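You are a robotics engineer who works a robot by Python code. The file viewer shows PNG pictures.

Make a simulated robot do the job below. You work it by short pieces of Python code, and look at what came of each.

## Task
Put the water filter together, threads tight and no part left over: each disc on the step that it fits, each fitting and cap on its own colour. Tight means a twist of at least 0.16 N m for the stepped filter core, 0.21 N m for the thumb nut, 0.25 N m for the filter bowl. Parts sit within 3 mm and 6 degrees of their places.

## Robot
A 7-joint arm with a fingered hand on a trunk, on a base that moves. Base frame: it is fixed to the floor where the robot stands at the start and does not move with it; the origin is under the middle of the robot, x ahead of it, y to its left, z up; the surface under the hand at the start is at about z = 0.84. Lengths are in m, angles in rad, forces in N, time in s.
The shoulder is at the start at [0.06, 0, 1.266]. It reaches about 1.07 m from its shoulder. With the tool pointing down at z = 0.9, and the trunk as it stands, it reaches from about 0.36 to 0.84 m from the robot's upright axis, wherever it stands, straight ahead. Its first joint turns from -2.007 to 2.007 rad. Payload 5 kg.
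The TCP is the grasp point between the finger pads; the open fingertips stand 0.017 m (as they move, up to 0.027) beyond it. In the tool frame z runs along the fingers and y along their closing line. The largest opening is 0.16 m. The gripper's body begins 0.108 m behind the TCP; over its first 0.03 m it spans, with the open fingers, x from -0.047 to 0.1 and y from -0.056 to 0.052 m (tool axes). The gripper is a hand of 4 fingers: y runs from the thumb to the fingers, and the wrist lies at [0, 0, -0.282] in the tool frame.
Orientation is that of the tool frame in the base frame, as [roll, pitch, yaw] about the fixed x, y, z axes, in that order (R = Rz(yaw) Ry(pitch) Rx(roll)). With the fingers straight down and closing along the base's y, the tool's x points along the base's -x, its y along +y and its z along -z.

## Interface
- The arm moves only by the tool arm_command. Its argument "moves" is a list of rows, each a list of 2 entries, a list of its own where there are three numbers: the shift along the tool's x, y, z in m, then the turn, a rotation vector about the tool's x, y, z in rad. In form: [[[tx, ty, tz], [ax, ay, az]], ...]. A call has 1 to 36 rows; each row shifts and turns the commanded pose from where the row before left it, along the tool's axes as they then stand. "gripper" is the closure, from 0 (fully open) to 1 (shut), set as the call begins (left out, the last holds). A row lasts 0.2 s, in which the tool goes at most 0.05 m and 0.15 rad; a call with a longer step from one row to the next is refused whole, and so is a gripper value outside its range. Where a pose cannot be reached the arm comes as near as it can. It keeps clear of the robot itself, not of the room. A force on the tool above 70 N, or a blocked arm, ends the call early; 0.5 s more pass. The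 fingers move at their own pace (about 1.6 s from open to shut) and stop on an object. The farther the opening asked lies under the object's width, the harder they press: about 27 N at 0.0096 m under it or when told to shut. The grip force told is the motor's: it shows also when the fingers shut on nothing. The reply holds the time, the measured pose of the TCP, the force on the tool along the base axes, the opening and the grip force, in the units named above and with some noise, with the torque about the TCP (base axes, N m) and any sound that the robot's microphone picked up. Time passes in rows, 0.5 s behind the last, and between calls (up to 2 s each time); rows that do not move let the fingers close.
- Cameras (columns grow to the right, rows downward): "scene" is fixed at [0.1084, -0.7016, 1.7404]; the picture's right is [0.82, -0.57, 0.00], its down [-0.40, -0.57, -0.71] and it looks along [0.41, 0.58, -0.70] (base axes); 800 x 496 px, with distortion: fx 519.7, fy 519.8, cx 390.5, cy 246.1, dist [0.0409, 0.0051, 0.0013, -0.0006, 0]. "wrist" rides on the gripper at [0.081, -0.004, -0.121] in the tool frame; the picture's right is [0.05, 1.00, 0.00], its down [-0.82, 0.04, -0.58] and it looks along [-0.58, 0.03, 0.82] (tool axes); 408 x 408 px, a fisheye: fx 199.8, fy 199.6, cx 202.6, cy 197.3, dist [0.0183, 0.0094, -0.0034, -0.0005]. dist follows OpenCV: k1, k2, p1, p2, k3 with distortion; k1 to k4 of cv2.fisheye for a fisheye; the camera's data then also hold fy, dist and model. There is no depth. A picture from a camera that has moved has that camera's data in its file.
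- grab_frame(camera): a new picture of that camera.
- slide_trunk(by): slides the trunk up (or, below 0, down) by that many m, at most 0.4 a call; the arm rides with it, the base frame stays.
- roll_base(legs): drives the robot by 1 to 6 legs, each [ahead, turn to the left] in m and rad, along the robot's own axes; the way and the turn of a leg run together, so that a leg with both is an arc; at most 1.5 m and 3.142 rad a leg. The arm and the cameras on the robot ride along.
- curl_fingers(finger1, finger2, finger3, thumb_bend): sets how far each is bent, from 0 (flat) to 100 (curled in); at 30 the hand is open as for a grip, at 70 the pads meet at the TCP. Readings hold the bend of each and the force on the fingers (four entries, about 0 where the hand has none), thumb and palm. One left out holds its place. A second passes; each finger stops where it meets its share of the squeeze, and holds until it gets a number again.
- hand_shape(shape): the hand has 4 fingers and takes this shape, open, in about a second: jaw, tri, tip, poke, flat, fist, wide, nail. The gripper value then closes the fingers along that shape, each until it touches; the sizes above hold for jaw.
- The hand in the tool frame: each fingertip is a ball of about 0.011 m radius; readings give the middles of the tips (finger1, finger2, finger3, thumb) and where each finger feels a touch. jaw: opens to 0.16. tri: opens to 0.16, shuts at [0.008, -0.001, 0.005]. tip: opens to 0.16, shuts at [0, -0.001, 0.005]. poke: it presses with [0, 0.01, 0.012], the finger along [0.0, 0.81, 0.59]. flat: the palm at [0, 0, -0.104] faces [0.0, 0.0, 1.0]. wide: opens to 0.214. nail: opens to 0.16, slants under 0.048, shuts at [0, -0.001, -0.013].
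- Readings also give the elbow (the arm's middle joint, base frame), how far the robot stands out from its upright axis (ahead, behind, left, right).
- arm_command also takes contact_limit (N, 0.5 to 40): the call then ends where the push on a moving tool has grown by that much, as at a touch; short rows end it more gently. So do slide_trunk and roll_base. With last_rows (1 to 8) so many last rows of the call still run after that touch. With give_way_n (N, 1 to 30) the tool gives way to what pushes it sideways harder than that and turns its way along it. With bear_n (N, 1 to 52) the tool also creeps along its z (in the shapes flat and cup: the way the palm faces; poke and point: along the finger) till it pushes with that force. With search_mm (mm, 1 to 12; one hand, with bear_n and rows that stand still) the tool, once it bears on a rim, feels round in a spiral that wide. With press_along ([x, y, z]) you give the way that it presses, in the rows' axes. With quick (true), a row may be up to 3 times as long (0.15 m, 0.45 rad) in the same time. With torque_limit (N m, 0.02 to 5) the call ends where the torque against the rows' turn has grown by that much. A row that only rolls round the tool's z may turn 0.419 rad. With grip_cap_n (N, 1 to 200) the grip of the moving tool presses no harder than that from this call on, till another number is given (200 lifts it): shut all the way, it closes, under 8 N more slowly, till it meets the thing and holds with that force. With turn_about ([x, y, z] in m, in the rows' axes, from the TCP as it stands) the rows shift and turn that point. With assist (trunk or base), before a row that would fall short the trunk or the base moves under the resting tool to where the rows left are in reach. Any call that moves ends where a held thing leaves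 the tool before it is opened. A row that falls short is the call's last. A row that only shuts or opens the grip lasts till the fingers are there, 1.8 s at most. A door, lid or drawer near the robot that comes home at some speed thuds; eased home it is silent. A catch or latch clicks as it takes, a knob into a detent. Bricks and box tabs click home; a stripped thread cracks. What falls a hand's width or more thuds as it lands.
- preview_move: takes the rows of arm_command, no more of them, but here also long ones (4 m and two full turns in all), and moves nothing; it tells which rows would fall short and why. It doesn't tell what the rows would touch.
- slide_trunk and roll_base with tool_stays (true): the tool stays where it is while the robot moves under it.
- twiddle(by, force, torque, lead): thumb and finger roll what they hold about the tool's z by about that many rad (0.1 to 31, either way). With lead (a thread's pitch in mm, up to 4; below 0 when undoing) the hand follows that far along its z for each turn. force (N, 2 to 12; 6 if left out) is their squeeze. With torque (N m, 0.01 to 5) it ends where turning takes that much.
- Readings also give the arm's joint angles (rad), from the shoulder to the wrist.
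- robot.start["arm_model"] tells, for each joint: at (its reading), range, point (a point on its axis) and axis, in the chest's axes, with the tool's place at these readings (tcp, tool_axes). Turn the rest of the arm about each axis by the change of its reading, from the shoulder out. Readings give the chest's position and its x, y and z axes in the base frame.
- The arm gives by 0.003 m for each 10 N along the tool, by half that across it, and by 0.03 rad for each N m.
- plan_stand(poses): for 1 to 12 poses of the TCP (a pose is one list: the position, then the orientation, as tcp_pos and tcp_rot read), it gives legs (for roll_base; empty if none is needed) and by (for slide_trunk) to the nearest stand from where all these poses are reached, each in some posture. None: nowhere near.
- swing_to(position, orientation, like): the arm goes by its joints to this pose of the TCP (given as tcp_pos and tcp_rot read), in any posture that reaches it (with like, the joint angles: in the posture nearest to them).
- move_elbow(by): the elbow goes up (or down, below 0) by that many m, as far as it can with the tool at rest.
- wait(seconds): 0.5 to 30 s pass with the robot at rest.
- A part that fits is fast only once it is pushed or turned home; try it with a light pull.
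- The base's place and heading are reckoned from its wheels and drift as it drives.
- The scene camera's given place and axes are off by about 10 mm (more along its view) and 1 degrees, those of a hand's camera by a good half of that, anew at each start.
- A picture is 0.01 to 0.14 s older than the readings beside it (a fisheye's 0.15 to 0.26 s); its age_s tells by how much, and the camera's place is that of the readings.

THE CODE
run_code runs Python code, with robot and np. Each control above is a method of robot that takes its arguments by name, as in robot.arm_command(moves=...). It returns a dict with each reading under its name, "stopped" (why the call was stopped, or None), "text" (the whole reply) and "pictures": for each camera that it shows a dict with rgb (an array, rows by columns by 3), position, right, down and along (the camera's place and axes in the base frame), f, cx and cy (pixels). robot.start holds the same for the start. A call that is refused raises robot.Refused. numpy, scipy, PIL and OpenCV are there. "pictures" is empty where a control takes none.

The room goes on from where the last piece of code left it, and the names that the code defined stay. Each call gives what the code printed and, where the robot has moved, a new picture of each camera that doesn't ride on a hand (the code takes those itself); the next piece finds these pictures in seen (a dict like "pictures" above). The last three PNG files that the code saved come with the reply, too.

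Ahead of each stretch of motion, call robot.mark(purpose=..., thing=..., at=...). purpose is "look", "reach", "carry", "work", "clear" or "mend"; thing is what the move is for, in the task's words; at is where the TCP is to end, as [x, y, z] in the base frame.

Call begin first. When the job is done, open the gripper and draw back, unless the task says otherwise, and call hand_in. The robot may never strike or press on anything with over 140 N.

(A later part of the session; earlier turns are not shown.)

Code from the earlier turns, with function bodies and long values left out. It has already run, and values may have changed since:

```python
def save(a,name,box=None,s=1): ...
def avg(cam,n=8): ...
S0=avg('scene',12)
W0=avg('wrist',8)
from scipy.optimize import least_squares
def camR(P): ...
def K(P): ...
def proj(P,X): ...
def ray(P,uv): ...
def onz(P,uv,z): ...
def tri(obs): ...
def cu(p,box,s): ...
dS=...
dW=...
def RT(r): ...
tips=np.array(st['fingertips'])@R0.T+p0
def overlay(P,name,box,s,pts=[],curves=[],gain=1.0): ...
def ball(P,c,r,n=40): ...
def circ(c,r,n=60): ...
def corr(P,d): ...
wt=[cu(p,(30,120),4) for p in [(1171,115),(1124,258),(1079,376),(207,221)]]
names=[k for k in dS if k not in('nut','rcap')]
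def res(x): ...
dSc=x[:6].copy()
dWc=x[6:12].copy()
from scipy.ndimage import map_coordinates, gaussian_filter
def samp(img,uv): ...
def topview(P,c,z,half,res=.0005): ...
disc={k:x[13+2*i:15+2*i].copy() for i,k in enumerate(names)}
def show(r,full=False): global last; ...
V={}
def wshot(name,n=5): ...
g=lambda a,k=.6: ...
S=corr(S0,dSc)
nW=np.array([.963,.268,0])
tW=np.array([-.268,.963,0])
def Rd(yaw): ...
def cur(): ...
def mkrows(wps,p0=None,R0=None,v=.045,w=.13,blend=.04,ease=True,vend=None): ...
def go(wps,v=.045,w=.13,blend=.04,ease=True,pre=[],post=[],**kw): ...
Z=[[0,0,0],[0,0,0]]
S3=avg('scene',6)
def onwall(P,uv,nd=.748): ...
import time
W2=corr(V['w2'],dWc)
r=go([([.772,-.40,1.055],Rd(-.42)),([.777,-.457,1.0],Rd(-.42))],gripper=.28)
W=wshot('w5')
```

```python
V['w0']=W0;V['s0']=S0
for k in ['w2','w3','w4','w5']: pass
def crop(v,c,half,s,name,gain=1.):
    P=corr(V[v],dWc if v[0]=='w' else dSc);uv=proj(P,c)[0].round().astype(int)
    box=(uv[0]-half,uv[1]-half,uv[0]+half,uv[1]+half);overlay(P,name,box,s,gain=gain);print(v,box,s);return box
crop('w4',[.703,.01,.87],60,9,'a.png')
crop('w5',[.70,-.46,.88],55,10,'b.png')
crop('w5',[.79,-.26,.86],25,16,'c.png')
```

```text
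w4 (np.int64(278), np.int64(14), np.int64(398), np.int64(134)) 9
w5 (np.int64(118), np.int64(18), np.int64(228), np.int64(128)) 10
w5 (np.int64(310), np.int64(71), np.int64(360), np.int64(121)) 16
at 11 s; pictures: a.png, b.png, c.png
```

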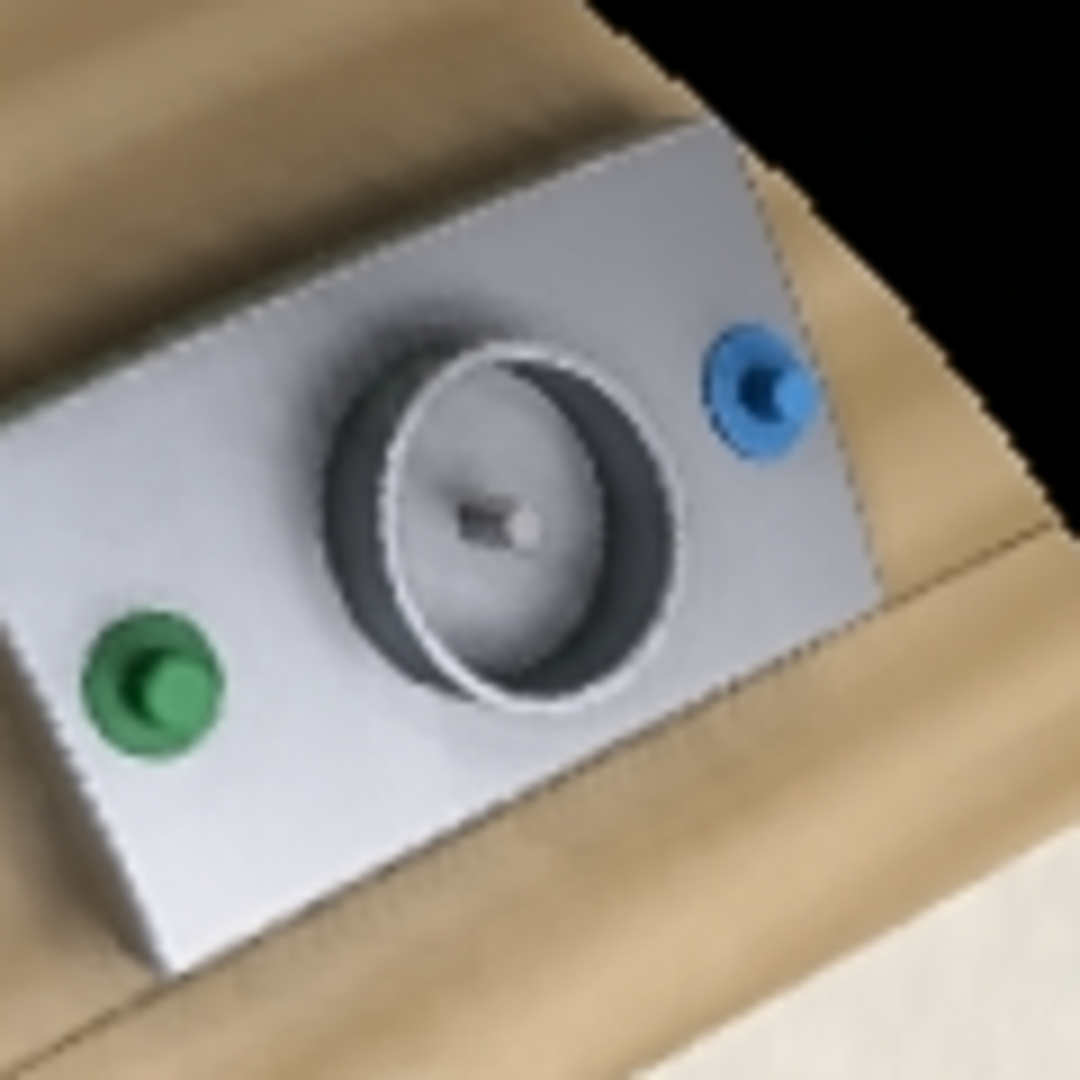

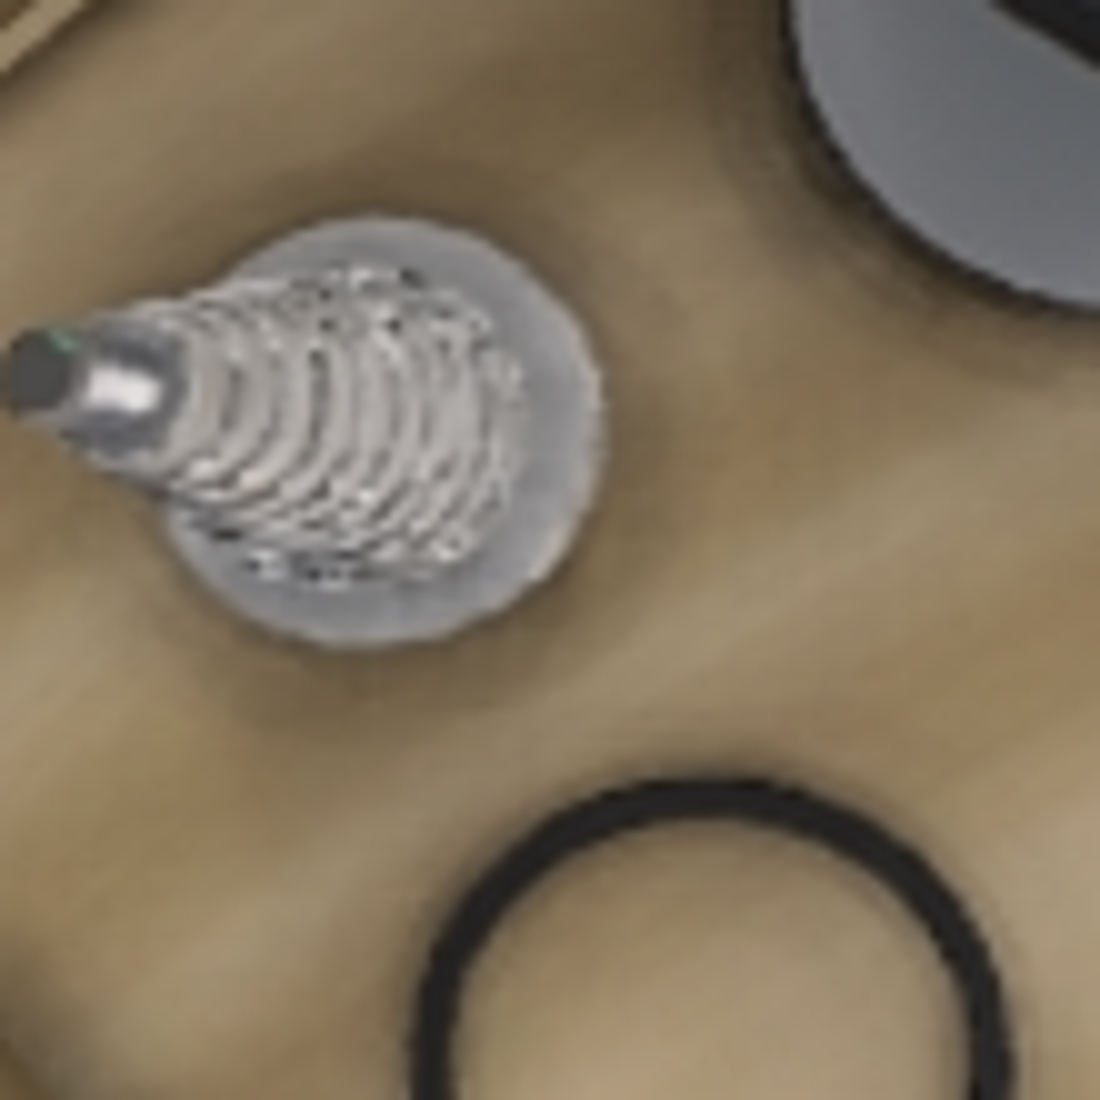

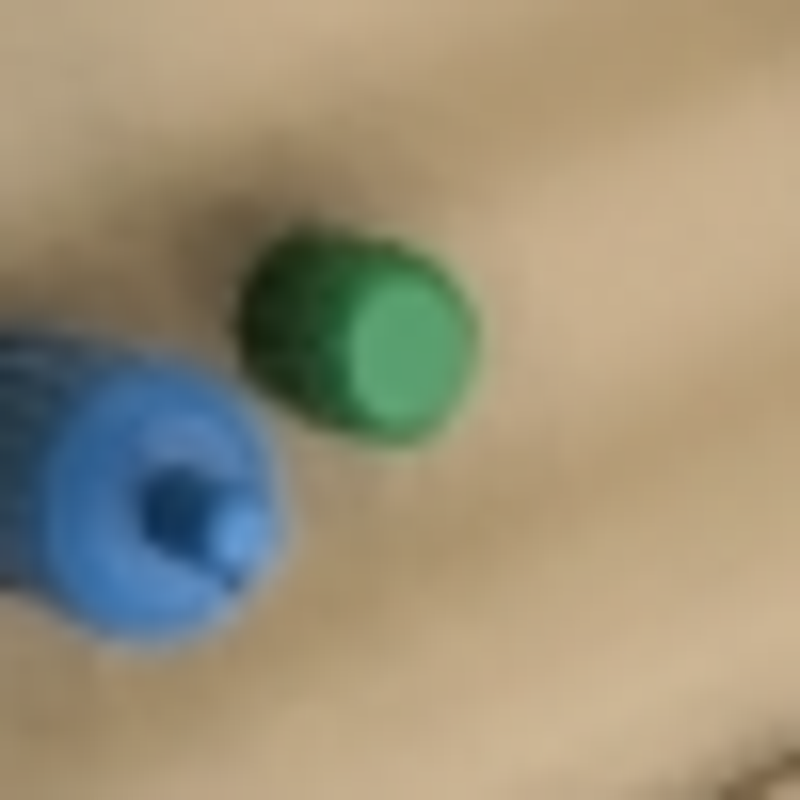

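```python
from scipy.spatial.transform import Rotation as Rot
M={};SIG={}
def setp(k,v,s=None):
    M[k]=float(v)
    if s is not None: SIG[k]=(float(v),s)
for i in range(6):
    setp(f'S{i}',0,[.01,.01,.015,.017,.017,.017][i]);M[f'S{i}']=dSc[i]
    setp(f'W{i}',0,[.006,.006,.006,.01,.01,.01][i]);M[f'W{i}']=dWc[i]
for gname in ['A','B']:
    for i in range(3): setp(f'{gname}{i}',0,[.003,.003,.006][i])
GRP={'w0':'A','w1':'B','w2':'B'}
def cam(v,m=None):
    m=m or M
    if v[0]=='s': return corr(V[v],np.array([m[f'S{i}'] for i in range(6)]))
    P=corr(V[v],np.array([m[f'W{i}']+m.get(f'{v}_{i}',0) for i in range(6)]))
    if v in GRP:
        gn=GRP[v];Rz=Rot.from_euler('z',m[gn+'2']).as_matrix()
        P['position']=Rz@P['position']+[m[gn+'0'],m[gn+'1'],0]
        for k in['right','down','along']:P[k]=Rz@P[k]
    return P
def val(m,e): return e(m) if callable(e) else (m[e] if isinstance(e,str) else e)
F={}
def fpts(f,m,th,lev):
    if f['k']=='seg':
        a,b=f['ends'](m);return a+np.outer(th,b-a)
    z=np.where(lev,val(m,f['z1']),val(m,f.get('z0',f['z1'])));r=val(m,f['r'])
    return np.c_[val(m,f['x'])+r*np.cos(th),val(m,f['y'])+r*np.sin(th),z]
def handmask(P):
    return None
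def extract(v,fn,rng=2.5,minG=6):
    f=F[fn];P=cam(v);img=V[v].setdefault('f32',gaussian_filter(V[v]['rgb'].astype(np.float32),(.5,.5,0)))
    if f['k']=='seg':
        th=np.linspace(.06,.94,24);lev=np.ones(len(th),bool);dt=1e-3
    else:
        n=f.get('n',36);th=np.linspace(0,2*np.pi,n,endpoint=False);dt=1e-3
        X=fpts(f,M,th,np.ones(n,bool));vv=P['position']-X;vv/=np.linalg.norm(vv,axis=1)[:,None]
        face=np.cos(th)*vv[:,0]+np.sin(th)*vv[:,1];hz=np.hypot(vv[:,0],vv[:,1])+1e-9
        lev=np.ones(n,bool);keep=np.ones(n,bool)
        if f['k']=='cyl': lev=face<0
        if f['k']=='hole': lev=face>0;keep=np.abs(face/hz)>.45
        if f.get('side')=='near': keep&=face/hz>.15
        if f.get('side')=='far': keep&=face/hz<-.15
        if f.get('side')=='notfar': keep&=face/hz>-.5
        th=th[keep];lev=lev[keep]
    if len(th)==0: return None
    uv=proj(P,fpts(f,M,th,lev));t=proj(P,fpts(f,M,th+dt,lev))-uv;t/=np.linalg.norm(t,axis=1)[:,None];nn=np.c_[t[:,1],-t[:,0]]
    o=np.arange(-rng-1,rng+1.01,.1);pr=samp(img,uv[:,None,:]+o[None,:,None]*nn[:,None,:])
    if f['k'] in('dark','bright'):
        L=pr.mean(2);w=f.get('w',12);L2=np.stack([samp(img,uv[:,None,:]+(o[None,:,None]+d*w*.1)*nn[:,None,:]).mean(2) for d in(-1,1)])
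        G=(L2.mean(0)-L)*(1 if f['k']=='dark' else -1)
    else:
        G=np.zeros(pr.shape[:2]);G[:,5:-5]=np.linalg.norm(pr[:,10:]-pr[:,:-10],axis=2)
    G=gaussian_filter(G,(0,2));ok=np.abs(o)<=rng+.01
    j=np.argmax(np.where(ok,G*np.exp(-.5*(o/(1.5*rng))**2),-1e9),1);d=o[j]
    # centre of the peak
    d=np.array([ (lambda w:(w*o).sum()/max(w.sum(),1e-9))(np.clip(G[i]-.7*G[i,j[i]],0,None)*(np.abs(o-d[i])<1.2)) for i in range(len(j))])
    good=(G[np.arange(len(j)),j]>minG)&(np.abs(d)<rng-.15)&(uv[:,0]>3)&(uv[:,1]>3)&(uv[:,0]<img.shape[1]-4)&(uv[:,1]<img.shape[0]-4)
    if v[0]=='w': good&=np.hypot(uv[:,0]-203.5,uv[:,1]-203.5)<232
    if good.sum()==0:return None
    return dict(v=v,f=fn,th=th[good],lev=lev[good],n=nn[good],q=(uv+nn*d[:,None])[good])
PT=[] # manual points: (view, fun(m)->xyz, uv, sigma)
def solve(pairs,free,rngs=(3,2,1.5),pts=None,sig=.5,verbose=True):
    pts=PT if pts is None else pts
    for rng in rngs:
        E=[e for e in (extract(v,f,rng) for v,f in pairs) if e is not None]
        vs=set([e['v'] for e in E]+[p[0] for p in pts])
        def rs(x,parts=False):
            m=dict(M);m.update(zip(free,x));C={v:cam(v,m) for v in vs};o=[]
            for e in E: o.append(((proj(C[e['v']],fpts(F[e['f']],m,e['th'],e['lev']))-e['q'])*e['n']).sum(1)/sig)
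            for v,fn,uv,s_ in pts: o.append((proj(C[v],fn(m))[0]-uv)/s_)
            if parts: return o
            o=[np.sign(a)*np.sqrt(np.log1p(a*a)) for a in o[:len(E)]]+o[len(E):]
            o.append(np.array([(m[k]-SIG[k][0])/SIG[k][1] for k in free if k in SIG]+[0]))
            o.append((x-x0)/.05)
            return np.concatenate(o)
        x0=np.array([M[k] for k in free]);s=least_squares(rs,x0,x_scale=.001,diff_step=None,max_nfev=12)
        M.update(zip(free,s.x))
    sd=np.sqrt(np.diag(np.linalg.inv(s.jac.T@s.jac)))
    o=rs(s.x,True)
    if verbose:
        print(' '.join(f"{k}={M[k]:.4f}({1e3*d:.1f})" for k,d in zip(free,sd) if not(k[0]=='w' and k[1].isdigit())))
        print('rms px',' '.join(f"{e['v']}.{e['f']}:{np.median(np.abs(a))*sig:.2f}" for e,a in zip(E,o) if np.median(np.abs(a))*sig>.3))
        print('pts',[np.round(a*p[3],1).tolist() for a,p in zip(o[len(E):],pts)])
    return E
def draw(v,fns,c,half,s,name,E=None,gain=1.):
    P=cam(v);uv=proj(P,c)[0].round().astype(int);box=(uv[0]-half,uv[1]-half,uv[0]+half,uv[1]+half);cs=[]
    for fn in fns:
        f=F[fn];th=np.linspace(0,1,40) if f['k']=='seg' else np.linspace(0,2*np.pi,60)
        for l in([True,False] if 'z0' in f else [True]): cs.append(proj(P,fpts(f,M,th,np.full(len(th),l))))
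    overlay(P,name,box,s,[e['q'] for e in(E or[]) if e['v']==v and e['f'] in fns],cs,gain);return box
setp('zT',.849);setp('zD',.856);setp('rD',.0285)
holes=dict(teal=41,yellow=38,purple=35,white=32,orange=29,pink=26,black=23,red=20,grey=17,brown=14)
for k in names:
    setp(k+'x',disc[k][0]);setp(k+'y',disc[k][1]);setp(k+'h',holes[k]/2000)
    F[k]=dict(k='cyl',x=k+'x',y=k+'y',z0='zT',z1='zD',r='rD');F[k+'H']=dict(k='hole',x=k+'x',y=k+'y',z0='zT',z1='zD',r=k+'h',n=24)
for k,v_ in dict(hx=.7035,hy=.009,hyaw=.27,hL=.098,hW=.054,zH=.863,zC=.887,rC=.0335,cx=.7035,cy=.009,bpx=.683,bpy=.085,gpx=.725,gpy=-.065,rP=.013).items(): setp(k,v_)
def hc(m,i):
    a,b=[(-1,1),(1,1),(1,-1),(-1,-1)][i];c,s=np.cos(m['hyaw']),np.sin(m['hyaw'])
    return np.array([m['hx']+c*a*m['hW']-s*b*m['hL'],m['hy']+s*a*m['hW']+c*b*m['hL'],m['zH']])
PT=[]
for v,box,s_,ps in [('s0',(375,195),10,[(95,312),(368,88),(1005,443),(742,692)]),('w3',(190,120),9,[(932,147),None,(308,885),(82,560)]),('w2',(105,175),10,[(928,180),(1038,545),(280,665),(84,345)]),('w4',(278,14),9,[None,(886,600),(172,978),None])]:
    for i,p in enumerate(ps):
        if p: PT.append((v,(lambda m,i=i:hc(m,i)),cu(p,box,s_),.5))
def P3(n): return lambda m:np.array([m[n+'x'],m[n+'y'],m[n+'z']])
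def newpt(n,obs,s_=.5):
    X,e=tri([(cam(v),uv) for v,uv in obs]);print(n,X,e)
    for a,b in zip('xyz',X): setp(n+a,b)
    for v,uv in obs: PT.append((v,P3(n),np.array(uv),s_))
newpt('stud',[('s0',cu((547,320),(375,195),10)),('w3',cu((616,585),(190,120),9)),('w2',cu((541,508),(105,175),10)),('w4',cu((524,527),(278,14),9))])
newpt('gpt',[('s0',cu((810,482),(375,195),10)),('w3',cu((283,725),(190,120),9)),('w2',cu((247,548),(105,175),10)),('w4',cu((178,688),(278,14),9))])
newpt('bpt',[('s0',cu((299,188),(375,195),10)),('w3',cu((934,425),(190,120),9)),('w2',cu((888,441),(105,175),10)),('w4',cu((797,397),(278,14),9))])
newpt('ctop',[('s0',cu((455,200),(540,330),10)),('w5',cu((42,372),(118,18),10)),('w4',cu((116,415),(0,0),2.5))],.7)
newpt('gcapt',[('s0',cu((650,100),(465,275),10)),('w5',cu((405,348),(310,71),16))])
newpt('bfitt',[('s0',cu((802,125),(465,275),10)),('w5',cu((243,535),(310,71),16))])
for v,t_ in [('w0',wt)]:
    for X,uv in zip(tips,t_): pass
print(proj(cam('w5'),np.array(last['fingertips'])@RT(last)[0].T+RT(last)[1]))
R5,p5=RT(V['w5']['r']);t5=np.array(V['w5']['r']['fingertips'])@R5.T+p5
overlay(V['w5'],'a.png',(70,115,340,245),5,[proj(cam('w5'),t5)],[ball(cam('w5'),t,.011) for t in t5],1.5)
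```

```text
stud [ 0.6976 -0.0005  0.8872] [array([0.6, 1.7]), array([0.6, 0.8]), array([-0.7, -0.9]), array([2.9, 0.2])]
gpt [ 0.7186 -0.0748  0.8835] [array([0.6, 1.6]), array([1. , 0.6]), array([-1.6, -1.2]), array([3.6, 0.6])]
bpt [0.6769 0.0737 0.8838] [array([0.5, 1.7]), array([1.4, 0.9]), array([-0.9, -0.9]), array([2. , 0.3])]
ctop [ 0.6755 -0.4672  0.9779] [array([1.5, 1.9]), array([ 8.2, -4.9]), array([-1.8,  1.8])]
gcapt [ 0.787  -0.2524  0.8607] [array([0.8, 2.8]), array([4.3, 0.9])]
bfitt [ 0.7919 -0.2869  0.8841] [array([1. , 2.6]), array([4.4, 0.5])]
[[298.7238 143.7061]
 [287.7039 180.529 ]
 [278.761  209.5473]
 [107.8907 174.442 ]]
at 11 s; pictures: a.png
```

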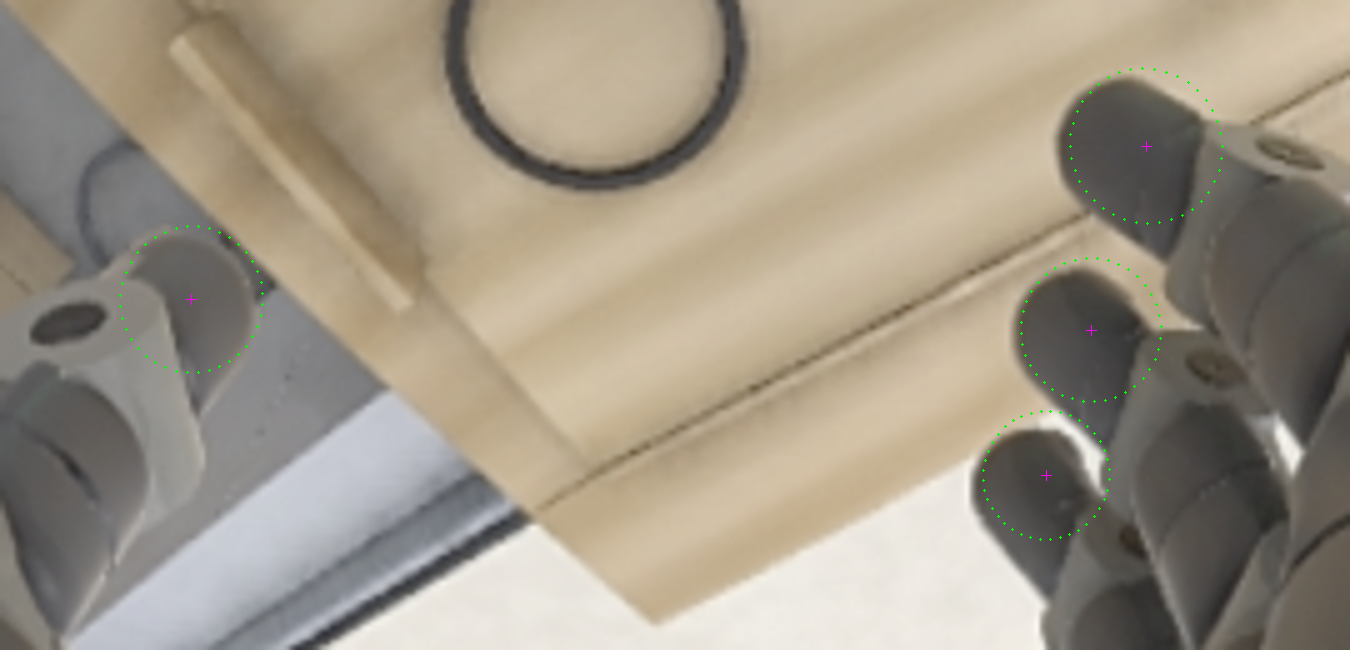

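```python
TIP=[('w0',(lambda m,X=X:Rot.from_euler('z',m['A2']).apply(X)+[m['A0'],m['A1'],0]),uv,2.5) for X,uv in zip(tips,wt)]
TIP+=[('w5',(lambda m,X=X:X),cu(uv,(70,115),5),2.5) for X,uv in zip(t5,[(1130,146),(1080,333),(1032,487),(188,302)])]
DP=[]
for k in names:
    fn=(lambda m,k=k:np.array([m[k+'x'],m[k+'y'],m['zD']-.002]))
    DP+=[('s0',fn,cu(dS[k],(170,110),5),.7),('w0',fn,cu(dW[k],(0,0),2.5),.7)]
for k,v,p in [('yellow','w2',(723,254)),('teal','w2',(823,239)),('red','w2',(922,243)),('brown','w2',(898,354)),('pink','w2',(979,318)),('orange','w3',(940,304)),('black','w3',(947,159)),('purple','w3',(994,283))]:
    DP.append((v,(lambda m,k=k:np.array([m[k+'x'],m[k+'y'],m['zD']-.002])),cu(p,(0,0),2.5),.8))
def addview(v,sp=.0004,sr=.0012):
    for i in range(6): setp(f'{v}_{i}',0,sp if i<3 else sr)
    return [f'{v}_{i}' for i in range(6)]
camfree=[f'S{i}' for i in range(6)]+[f'W{i}' for i in range(6)]+['A0','A1','A2','B0','B1','B2']
for v in['w0','w1','w2','w3','w4','w5']: camfree+=addview(v)
ptfree=['hx','hy','hyaw','hL','hW','zH','zD']+[n+a for n in['stud','gpt','bpt','ctop','gcapt','bfitt'] for a in 'xyz']+[k+a for k in names for a in'xy']
E=solve([],camfree+ptfree,rngs=(1,),pts=PT+TIP+DP)
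```

```text
S0=-0.0049(6.6) S1=0.0048(6.2) S2=-0.0055(4.0) S3=-0.0129(4.8) S4=-0.0047(5.3) S5=-0.0154(3.5) W0=0.0051(1.1) W1=0.0061(1.1) W2=0.0080(1.6) W3=-0.0044(4.7) W4=-0.0085(3.2) W5=0.0063(3.2) A0=-0.0015(2.0) A1=-0.0014(2.4) A2=-0.0005(4.0) B0=-0.0023(1.3) B1=0.0010(1.8) B2=-0.0018(2.6) hx=0.6985(1.7) hy=-0.0012(1.3) hyaw=0.2682(4.2) hL=0.0991(0.4) hW=0.0536(0.4) zH=0.8643(2.0) zD=0.8541(3.0) studx=0.6977(1.8) study=-0.0016(1.4) studz=0.8825(2.1) gptx=0.7180(1.7) gpty=-0.0771(1.3) gptz=0.8785(2.2) bptx=0.6775(2.0) bpty=0.0734(1.5) bptz=0.8793(2.2) ctopx=0.6723(1.2) ctopy=-0.4736(1.1) ctopz=0.9691(2.1) gcaptx=0.7856(2.2) gcapty=-0.2568(2.4) gcaptz=0.8590(3.9) bfittx=0.7913(2.2) bfitty=-0.2903(2.4) bfittz=0.8809(4.2) whitex=0.5508(3.3) whitey=0.5413(4.3) greyx=0.5632(3.1) greyy=0.4500(3.8) purplex=0.6057(2.8) purpley=0.3720(3.5) orangex=0.6209(2.6) orangey=0.2952(3.2) pinkx=0.4263(2.9) pinky=0.5210(3.8) brownx=0.4812(2.7) browny=0.4255(3.3) blackx=0.4954(2.3) blacky=0.3020(2.9) redx=0.3812(2.6) redy=0.4170(3.1) tealx=0.4033(2.3) tealy=0.3158(2.6) yellowx=0.4303(2.1) yellowy=0.2341(2.3)
rms px 
pts [[-0.1, -0.8], [-0.2, 0.2], [0.2, -0.0], [0.3, -0.2], [-0.2, -0.2], [-0.3, -0.5], [-0.0, -0.4], [-0.2, -0.3], [0.2, 0.6], [0.2, -0.0], [0.0, 0.3], [-0.3, -0.0], [0.1, 0.1], [0.0, 0.0], [-0.2, 0.3], [0.3, -0.1], [0.0, -0.2], [-0.1, 0.1], [0.1, 0.1], [-0.5, -0.6], [0.4, 0.3], [0.1, 0.1], [0.6, 0.4], [-0.1, -0.1], [-0.4, -0.3], [-0.2, 0.7], [0.4, -0.2], [-0.6, 0.8], [0.0, 0.1], [0.0, 0.0], [-0.1, -0.3], [-0.2, -0.0], [-1.3, -0.1], [-1.3, -0.4], [-0.8, -0.8], [0.2, 2.9], [0.8, 0.1], [0.4, -0.3], [1.6, -2.0], [-0.1, 1.4], [0.2, 0.4], [0.2, 0.0], [0.0, 0.1], [0.0, 0.0], [-0.2, 0.2], [-0.1, 0.0], [-0.2, 0.2], [0.2, -0.0], [0.2, 0.0], [-0.1, 0.0], [-0.2, 0.1], [-0.2, -0.1], [-0.2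, -0.1], [-0.2, 0.0], [-0.1, -0.0], [-0.1, 0.1], [-0.0, -0.0], [-0.2, -0.0], [0.1, 0.2], [0.5, -0.3], [-0.5, 0.1], [0.3, 0.1], [0.2, -0.0], [0.2, 0.3], [0.5, -0.1], [-0.2, 0.2], [0.2, 0.1], [0.3, 0.3]]
at 11 s; pictures: none, as the robot has not moved
```

```python
for i in range(4): F[f'he{i}']=dict(k='seg',ends=(lambda m,i=i:(hc(m,i),hc(m,(i+1)%4))))
M['cx'],M['cy']=M['studx'],M['study'];M['bpx'],M['bpy']=M['bptx'],M['bpty'];M['gpx'],M['gpy']=M['gptx'],M['gpty'];M['zT']=M['zD']-.007
setp('rCo',.035);setp('rCi',.032)
F['rim']=dict(k='bright',x='cx',y='cy',z1='zC',r='rC',w=14)
F['colO']=dict(k='circ',x='cx',y='cy',z1='zH',r='rCo',side='near')
F['colI']=dict(k='circ',x='cx',y='cy',z1='zH',r='rCi',side='far')
F['bp']=dict(k='cyl',x='bpx',y='bpy',z0='zH',z1=lambda m:m['zH']+.001,r='rP',n=20,side='notfar');F['gp']=dict(F['bp'],x='gpx',y='gpy')
X=onz(cam('w5'),cu((473,310),(0,0),2.5),M['zT']+.003);print(X)
setp('ox',X[0]);setp('oy',X[1]);setp('oz',X[2]);setp('oR',.0415);setp('ot',.003)
F['ring']=dict(k='dark',x='ox',y='oy',z1='oz',r='oR',w=22,n=48)
pairs=[(v,f) for v in['s0','w2','w3','w4'] for f in['rim','colO','colI','bp','gp']]+[(v,'ring') for v in['s0','w4','w5']]
pairs+=[(v,k) for v in['s0','w0','w1'] for k in names]+[('w2',k) for k in['yellow','teal','red','pink','brown']]+[('w3',k) for k in['orange','black','purple']]
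pairs+=[(v,k+'H') for v in['w0','w1'] for k in names]
fr=camfree+ptfree+['cx','cy','zC','rC','rCo','rCi','bpx','bpy','gpx','gpy','rP','ox','oy','oz','oR','rD','zT']+[k+'h' for k in names]
t=time.time();E=solve(pairs,fr,rngs=(2.5,1.5),pts=PT+TIP);print(time.time()-t)
draw('w4',['rim','colO','colI','bp','gp'],[.698,0,.87],60,9,'a.png',E)
draw('w5',['ring'],[M['ox'],M['oy'],.85],40,12,'b.png',E)
draw('w1',names+[k+'H' for k in names],[.46,.4,.85],110,6,'c.png',E)
```

```text
[ 0.7684 -0.4701  0.8501]
S0=0.0007(2.9) S1=0.0023(2.3) S2=-0.0056(2.0) S3=-0.0135(1.6) S4=-0.0091(2.2) S5=-0.0132(1.4) W0=0.0037(0.9) W1=0.0056(0.8) W2=0.0076(1.6) W3=-0.0078(1.8) W4=-0.0024(1.4) W5=0.0085(1.4) A0=-0.0024(1.3) A1=-0.0014(1.4) A2=0.0005(1.9) B0=-0.0022(1.0) B1=-0.0007(1.2) B2=-0.0003(1.5) hx=0.6978(1.3) hy=-0.0013(1.1) hyaw=0.2686(3.4) hL=0.0987(0.4) hW=0.0535(0.4) zH=0.8679(1.6) zD=0.8552(1.6) studx=0.6977(1.5) study=-0.0013(1.2) studz=0.8844(1.9) gptx=0.7182(1.5) gpty=-0.0766(1.1) gptz=0.8800(2.0) bptx=0.6774(1.5) bpty=0.0734(1.3) bptz=0.8816(2.0) ctopx=0.6725(1.2) ctopy=-0.4734(1.0) ctopz=0.9697(1.9) gcaptx=0.7853(1.8) gcapty=-0.2569(2.0) gcaptz=0.8610(3.3) bfittx=0.7907(1.9) bfitty=-0.2907(2.0) bfittz=0.8832(3.4) whitex=0.5526(1.7) whitey=0.5447(1.7) greyx=0.5630(1.6) greyy=0.4511(1.5) purplex=0.6054(1.6) purpley=0.3736(1.4) orangex=0.6215(1.5) orangey=0.2966(1.3) pinkx=0.4263(1.7) pinky=0.5241(1.6) brownx=0.4816(1.6) browny=0.4274(1.5) blackx=0.4957(1.4) blacky=0.3037(1.3) redx=0.3813(1.6) redy=0.4185(1.5) tealx=0.4033(1.5) tealy=0.3166(1.3) yellowx=0.4308(1.4) yellowy=0.2344(1.3) cx=0.6978(1.3) cy=-0.0014(1.0) zC=0.8907(1.6) rC=0.0333(0.1) rCo=0.0347(0.2) rCi=0.0311(0.3) bpx=0.6773(1.3) bpy=0.0738(1.1) gpx=0.7182(1.3) gpy=-0.0772(1.0) rP=0.0139(0.1) ox=0.7693(1.2) oy=-0.4708(0.9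) oz=0.8492(1.7) oR=0.0385(0.1) rD=0.0289(0.1) zT=0.8474(1.6) whiteh=0.0185(0.3) greyh=0.0091(0.4) purpleh=0.0169(0.3) orangeh=0.0151(0.4) pinkh=0.0148(0.2) brownh=0.0074(0.3) blackh=0.0111(0.2) redh=0.0107(0.2) tealh=0.0214(0.2) yellowh=0.0208(0.2)
rms px s0.white:0.45 w0.white:0.60 w0.grey:0.38 w0.pink:0.61 w0.yellow:0.48 w1.white:0.49 w1.pink:0.60 w1.yellow:0.49 w2.yellow:0.34 w0.greyH:0.49 w0.orangeH:0.94 w0.brownH:0.43 w0.tealH:0.53 w0.yellowH:0.32 w1.greyH:0.57 w1.orangeH:0.70 w1.brownH:0.56 w1.tealH:0.30
pts [[-0.3, -0.9], [-0.3, 0.0], [-0.1, -0.5], [-0.1, -0.6], [0.0, -0.3], [-0.3, -0.3], [-0.2, -0.3], [-0.4, -0.0], [-0.1, 0.8], [-0.2, 0.3], [-0.6, 0.6], [-0.4, -0.2], [0.2, -0.1], [-0.1, 0.0], [-0.1, 0.3], [0.2, -0.0], [-0.1, -0.1], [-0.2, 0.1], [0.2, 0.0], [-0.6, -0.5], [0.3, 0.4], [-0.0, 0.1], [0.6, 0.3], [-0.1, 0.0], [-0.5, -0.2], [-0.6, 1.2], [0.8, -0.0], [-1.4, 1.2], [0.0, 0.1], [0.1, 0.0], [-0.1, -0.2], [-0.1, -0.0], [-1.4, -0.0], [-1.4, -0.5], [-0.9, -1.2], [0.4, 3.2], [0.9, 0.5], [0.5, -0.2], [1.7, -2.1], [0.4, 1.8]]
18.792707681655884
at 11 s; pictures: a.png, b.png, c.png
```

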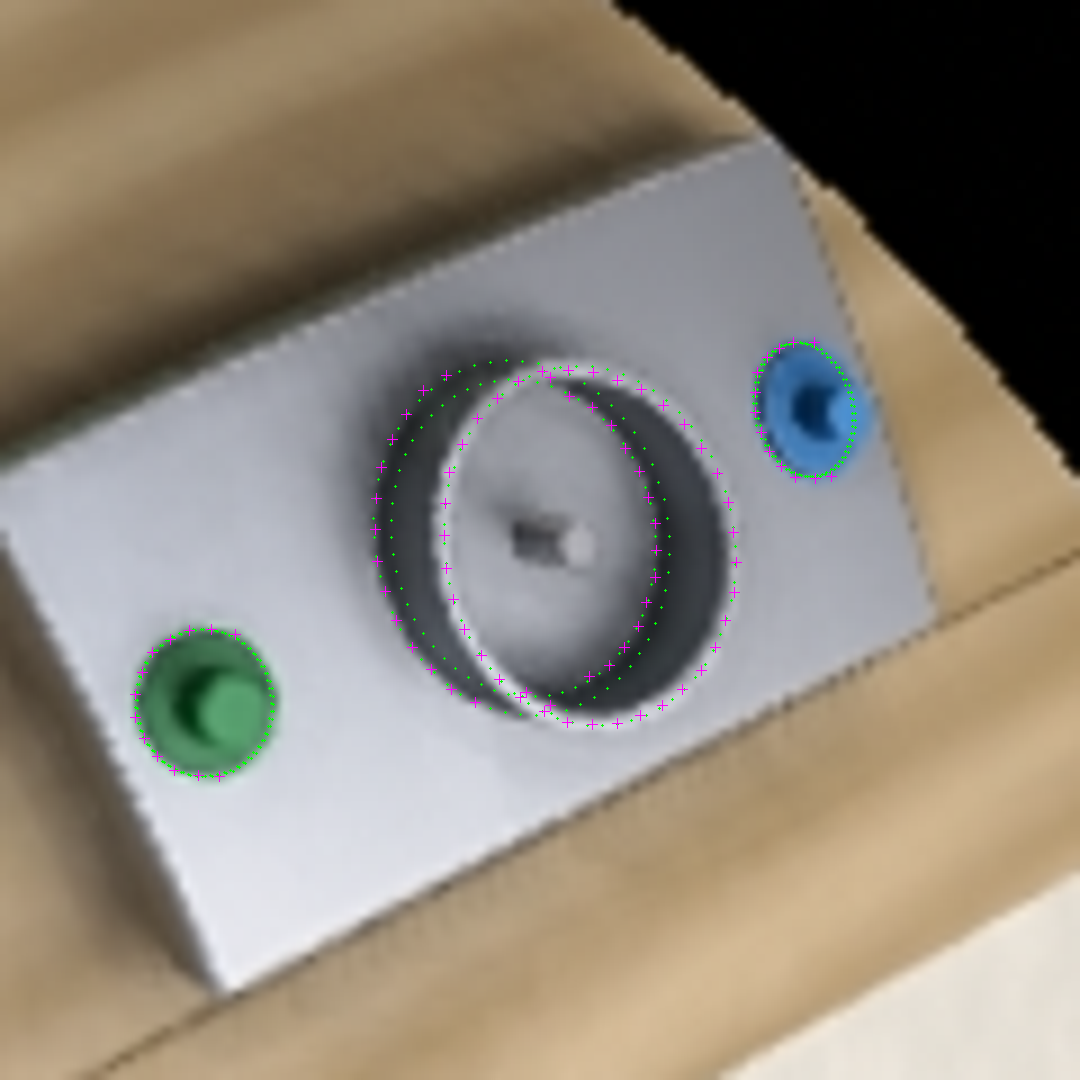

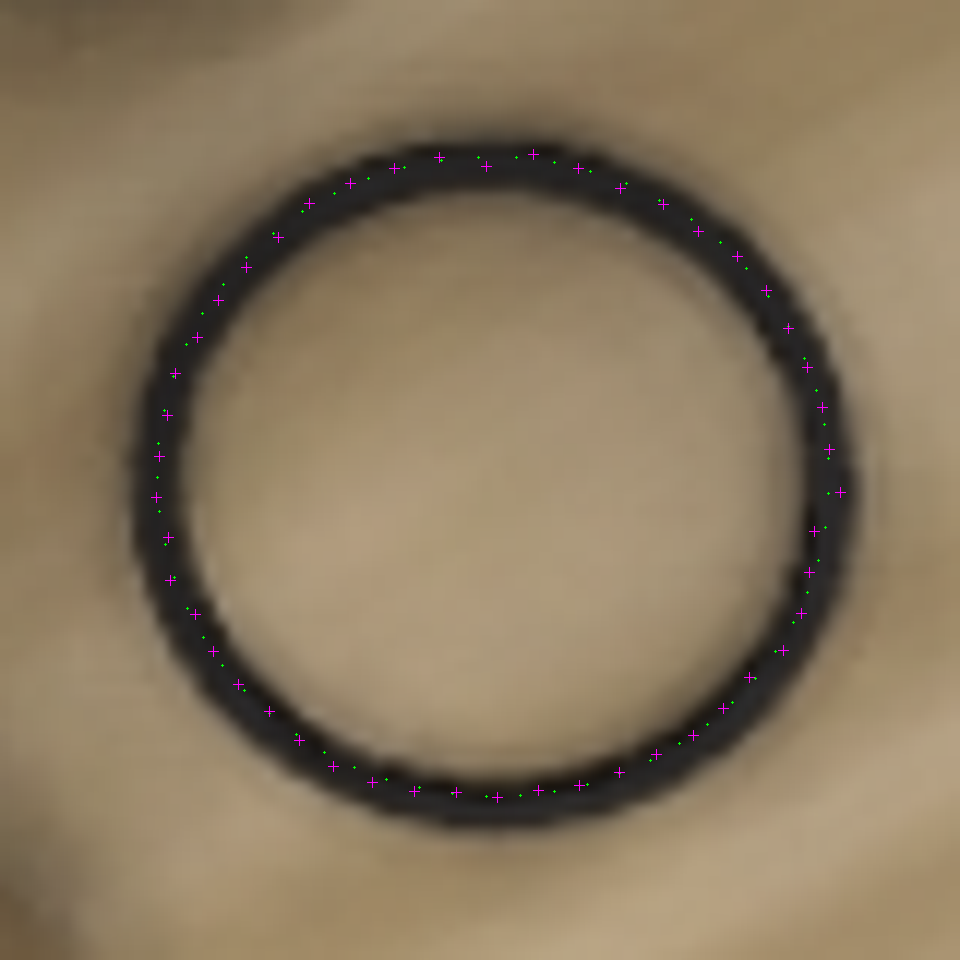

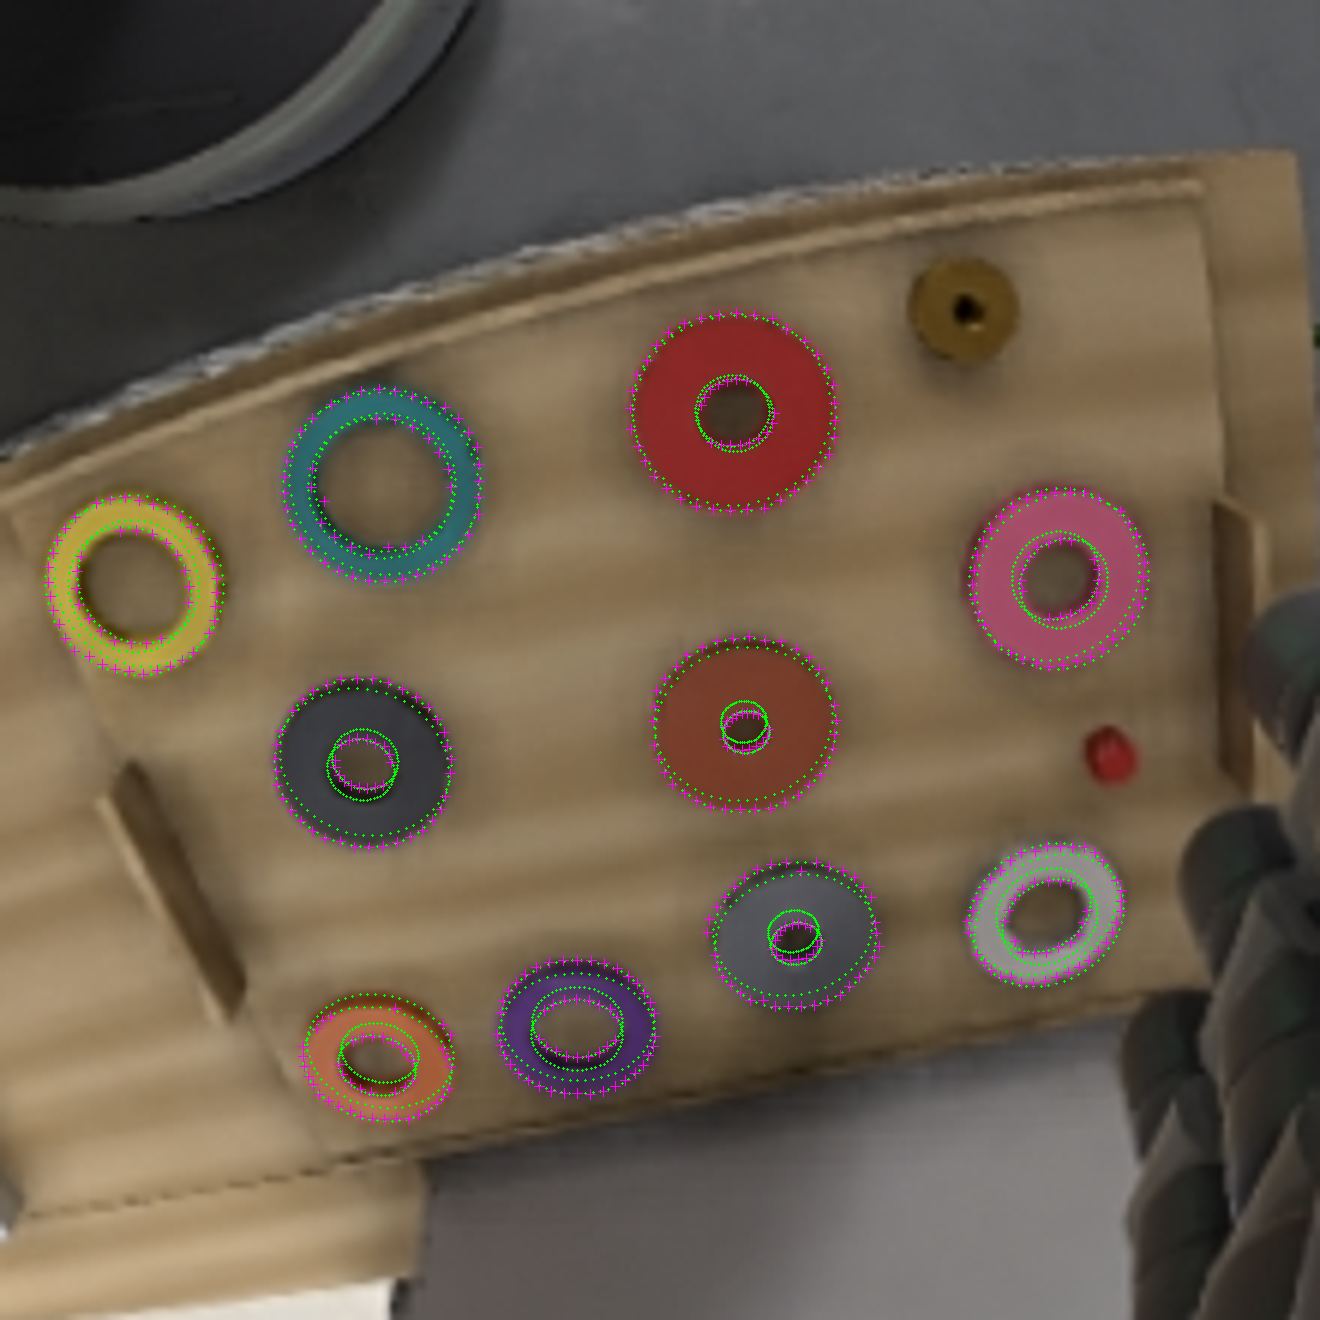

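```python
PTb=[]
X,e=tri([(cam('s0'),cu((718,385),(465,275),10)),(cam('w4'),cu((208,324),(0,0),2.5))]);print(X,e)
X2,e=tri([(cam('s0'),cu((740,297),(465,275),10)),(cam('w4'),cu((180,345),(0,0),2.5))]);print(X2,e)
for k,v_ in dict(bx=X2[0],by=X2[1],bz1=X[2],bz0=X[2]-.004,bR=.0415,bR0=.044,bzb=.860,kz=X[2]+.016,kR=.0175,corx=M['ctopx'],cory=M['ctopy'],corR=.029,corz=.866).items(): setp(k,v_)
F['btop']=dict(k='cyl',x='bx',y='by',z0='bz0',z1='bz1',r='bR',n=48)
F['bbase']=dict(k='circ',x='bx',y='by',z1='zT',r='bR0',n=48,side='near')
F['knob']=dict(k='cyl',x='bx',y='by',z0='bz1',z1='kz',r='kR')
F['corf']=dict(k='cyl',x='corx',y='cory',z0='zT',z1='corz',r='corR',side='notfar')
E=solve([('s0','btop'),('w4','btop'),('w5','btop'),('s0','bbase'),('w4','bbase'),('s0','knob'),('w4','knob'),('w5','corf'),('s0','corf')],['bx','by','bz0','bz1','bR','bR0','kz','kR','corx','cory','corR','corz'],rngs=(4,3,2),pts=[])
draw('w4',['btop','bbase','knob'],[M['bx'],M['by'],.95],55,9,'a.png',E,1.6)
draw('s0',['btop','bbase','knob','corf'],[.665,-.41,.91],65,8,'b.png',E,1.3)
```

```text
[ 0.6576 -0.3705  0.9744] [array([-0.8,  0.2]), array([-0.2,  1.2])]
[ 0.6577 -0.3704  1.0006] [array([-0.1,  0. ]), array([-0. ,  0.1])]
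bx=0.6580(0.1) by=-0.3706(0.1) bz0=0.9737(0.4) bz1=0.9763(0.3) bR=0.0387(0.1) bR0=0.0398(0.2) kz=0.9874(0.6) kR=0.0150(0.2) corx=0.6735(0.2) cory=-0.4734(0.2) corR=0.0268(0.2) corz=0.8649(1.8)
rms px 
pts []
at 11 s; pictures: a.png, b.png
```

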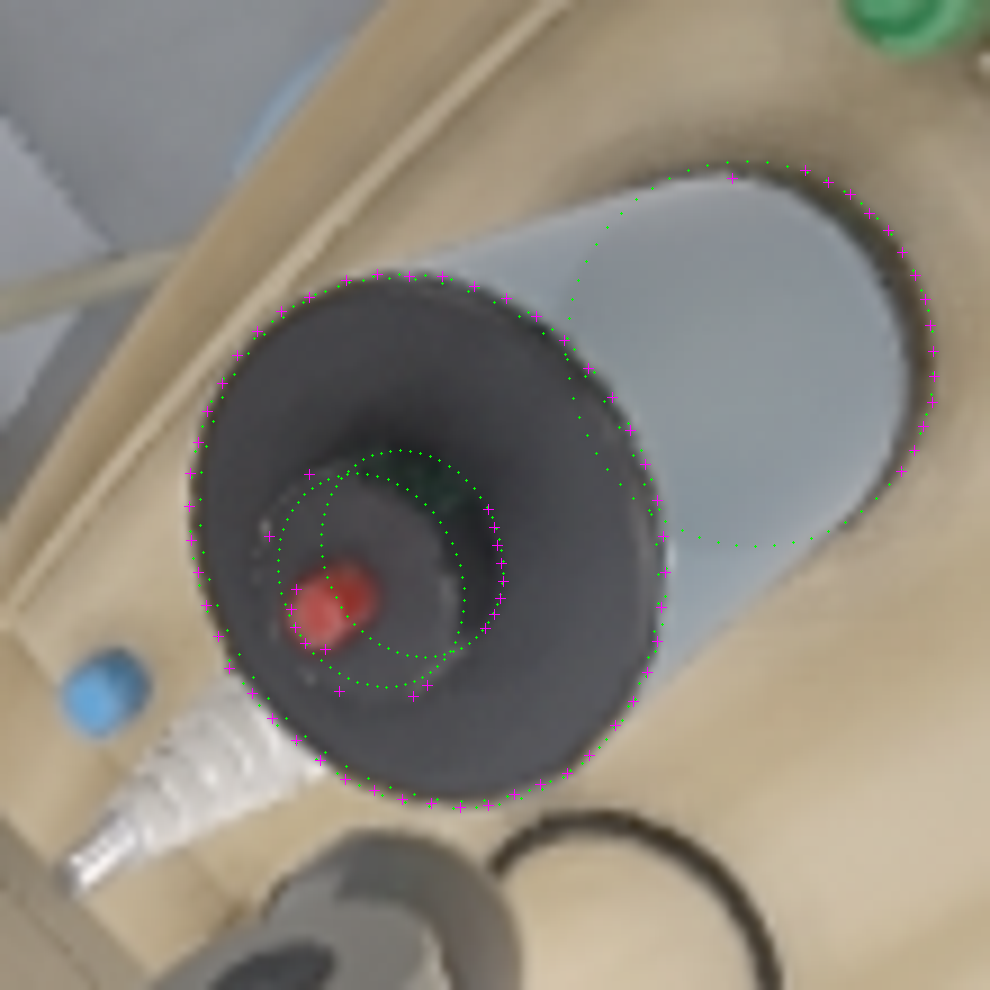

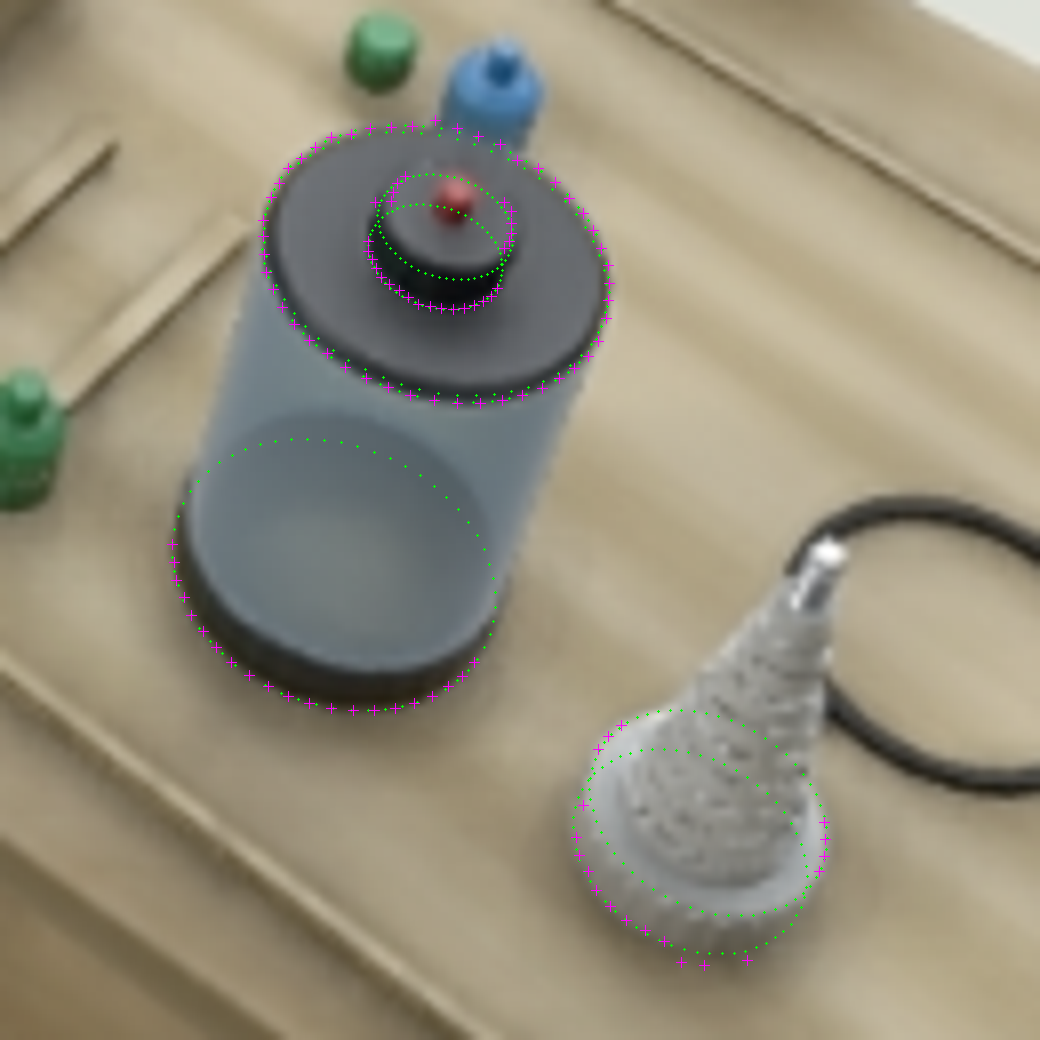

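```python
print('handle',onz(cam('w5'),cu((270,305),(0,0),2.5),.875),onz(cam('w5'),cu((378,437),(0,0),2.5),.875))
r=show(robot.slide_trunk(by=-0.09))
Rg=Rd(-.40)*Rot.from_rotvec([-.015,0,0])
print('tip z',Rg.apply(np.array(last['fingertips'])*[1,.75,1])[:,2])
c=np.array([M['ox'],M['oy'],0])-Rg.apply([0,-.002,.006])*[1,1,0]
r=go([([c[0],c[1],.876],Rg)],gripper=.42,v=.02,post=[Z])
print(r['fingertips'])
W=wshot('w6');addview('w6');overlay(W,'a.png',(0,0,408,408),2.5,[],[proj(cam('w6'),circ([M['ox'],M['oy'],M['oz']],M['oR']))])
```

```text
handle [ 0.7143 -0.5609  0.875 ] [ 0.8085 -0.5453  0.875 ]
t 12.2 pos [0.7759, -0.4582, 0.9121] rot [3.136, 0.005, 2.716] F [0.0, 0.7, 0.3] M [-0.02, -0.01, 0.0] op 0.1141 gf 0.0  
   > stops so far: 1
tip z [-0.0062 -0.0063 -0.0066 -0.0051]
t 13.2 pos [0.7698, -0.4677, 0.8742] rot [3.127, -0.003, 2.741] F [-0.1, -0.1, 0.1] M [0.0, 0.01, 0.03] op 0.0954 gf 1.6  
   > stops so far: 1
[[0.0299, 0.0571, 0.0059], [-0.0007, 0.0576, 0.0066], [-0.0303, 0.0568, 0.0053], [0.0002, -0.0636, 0.0044]]
at 13 s; pictures: scene, a.png
```

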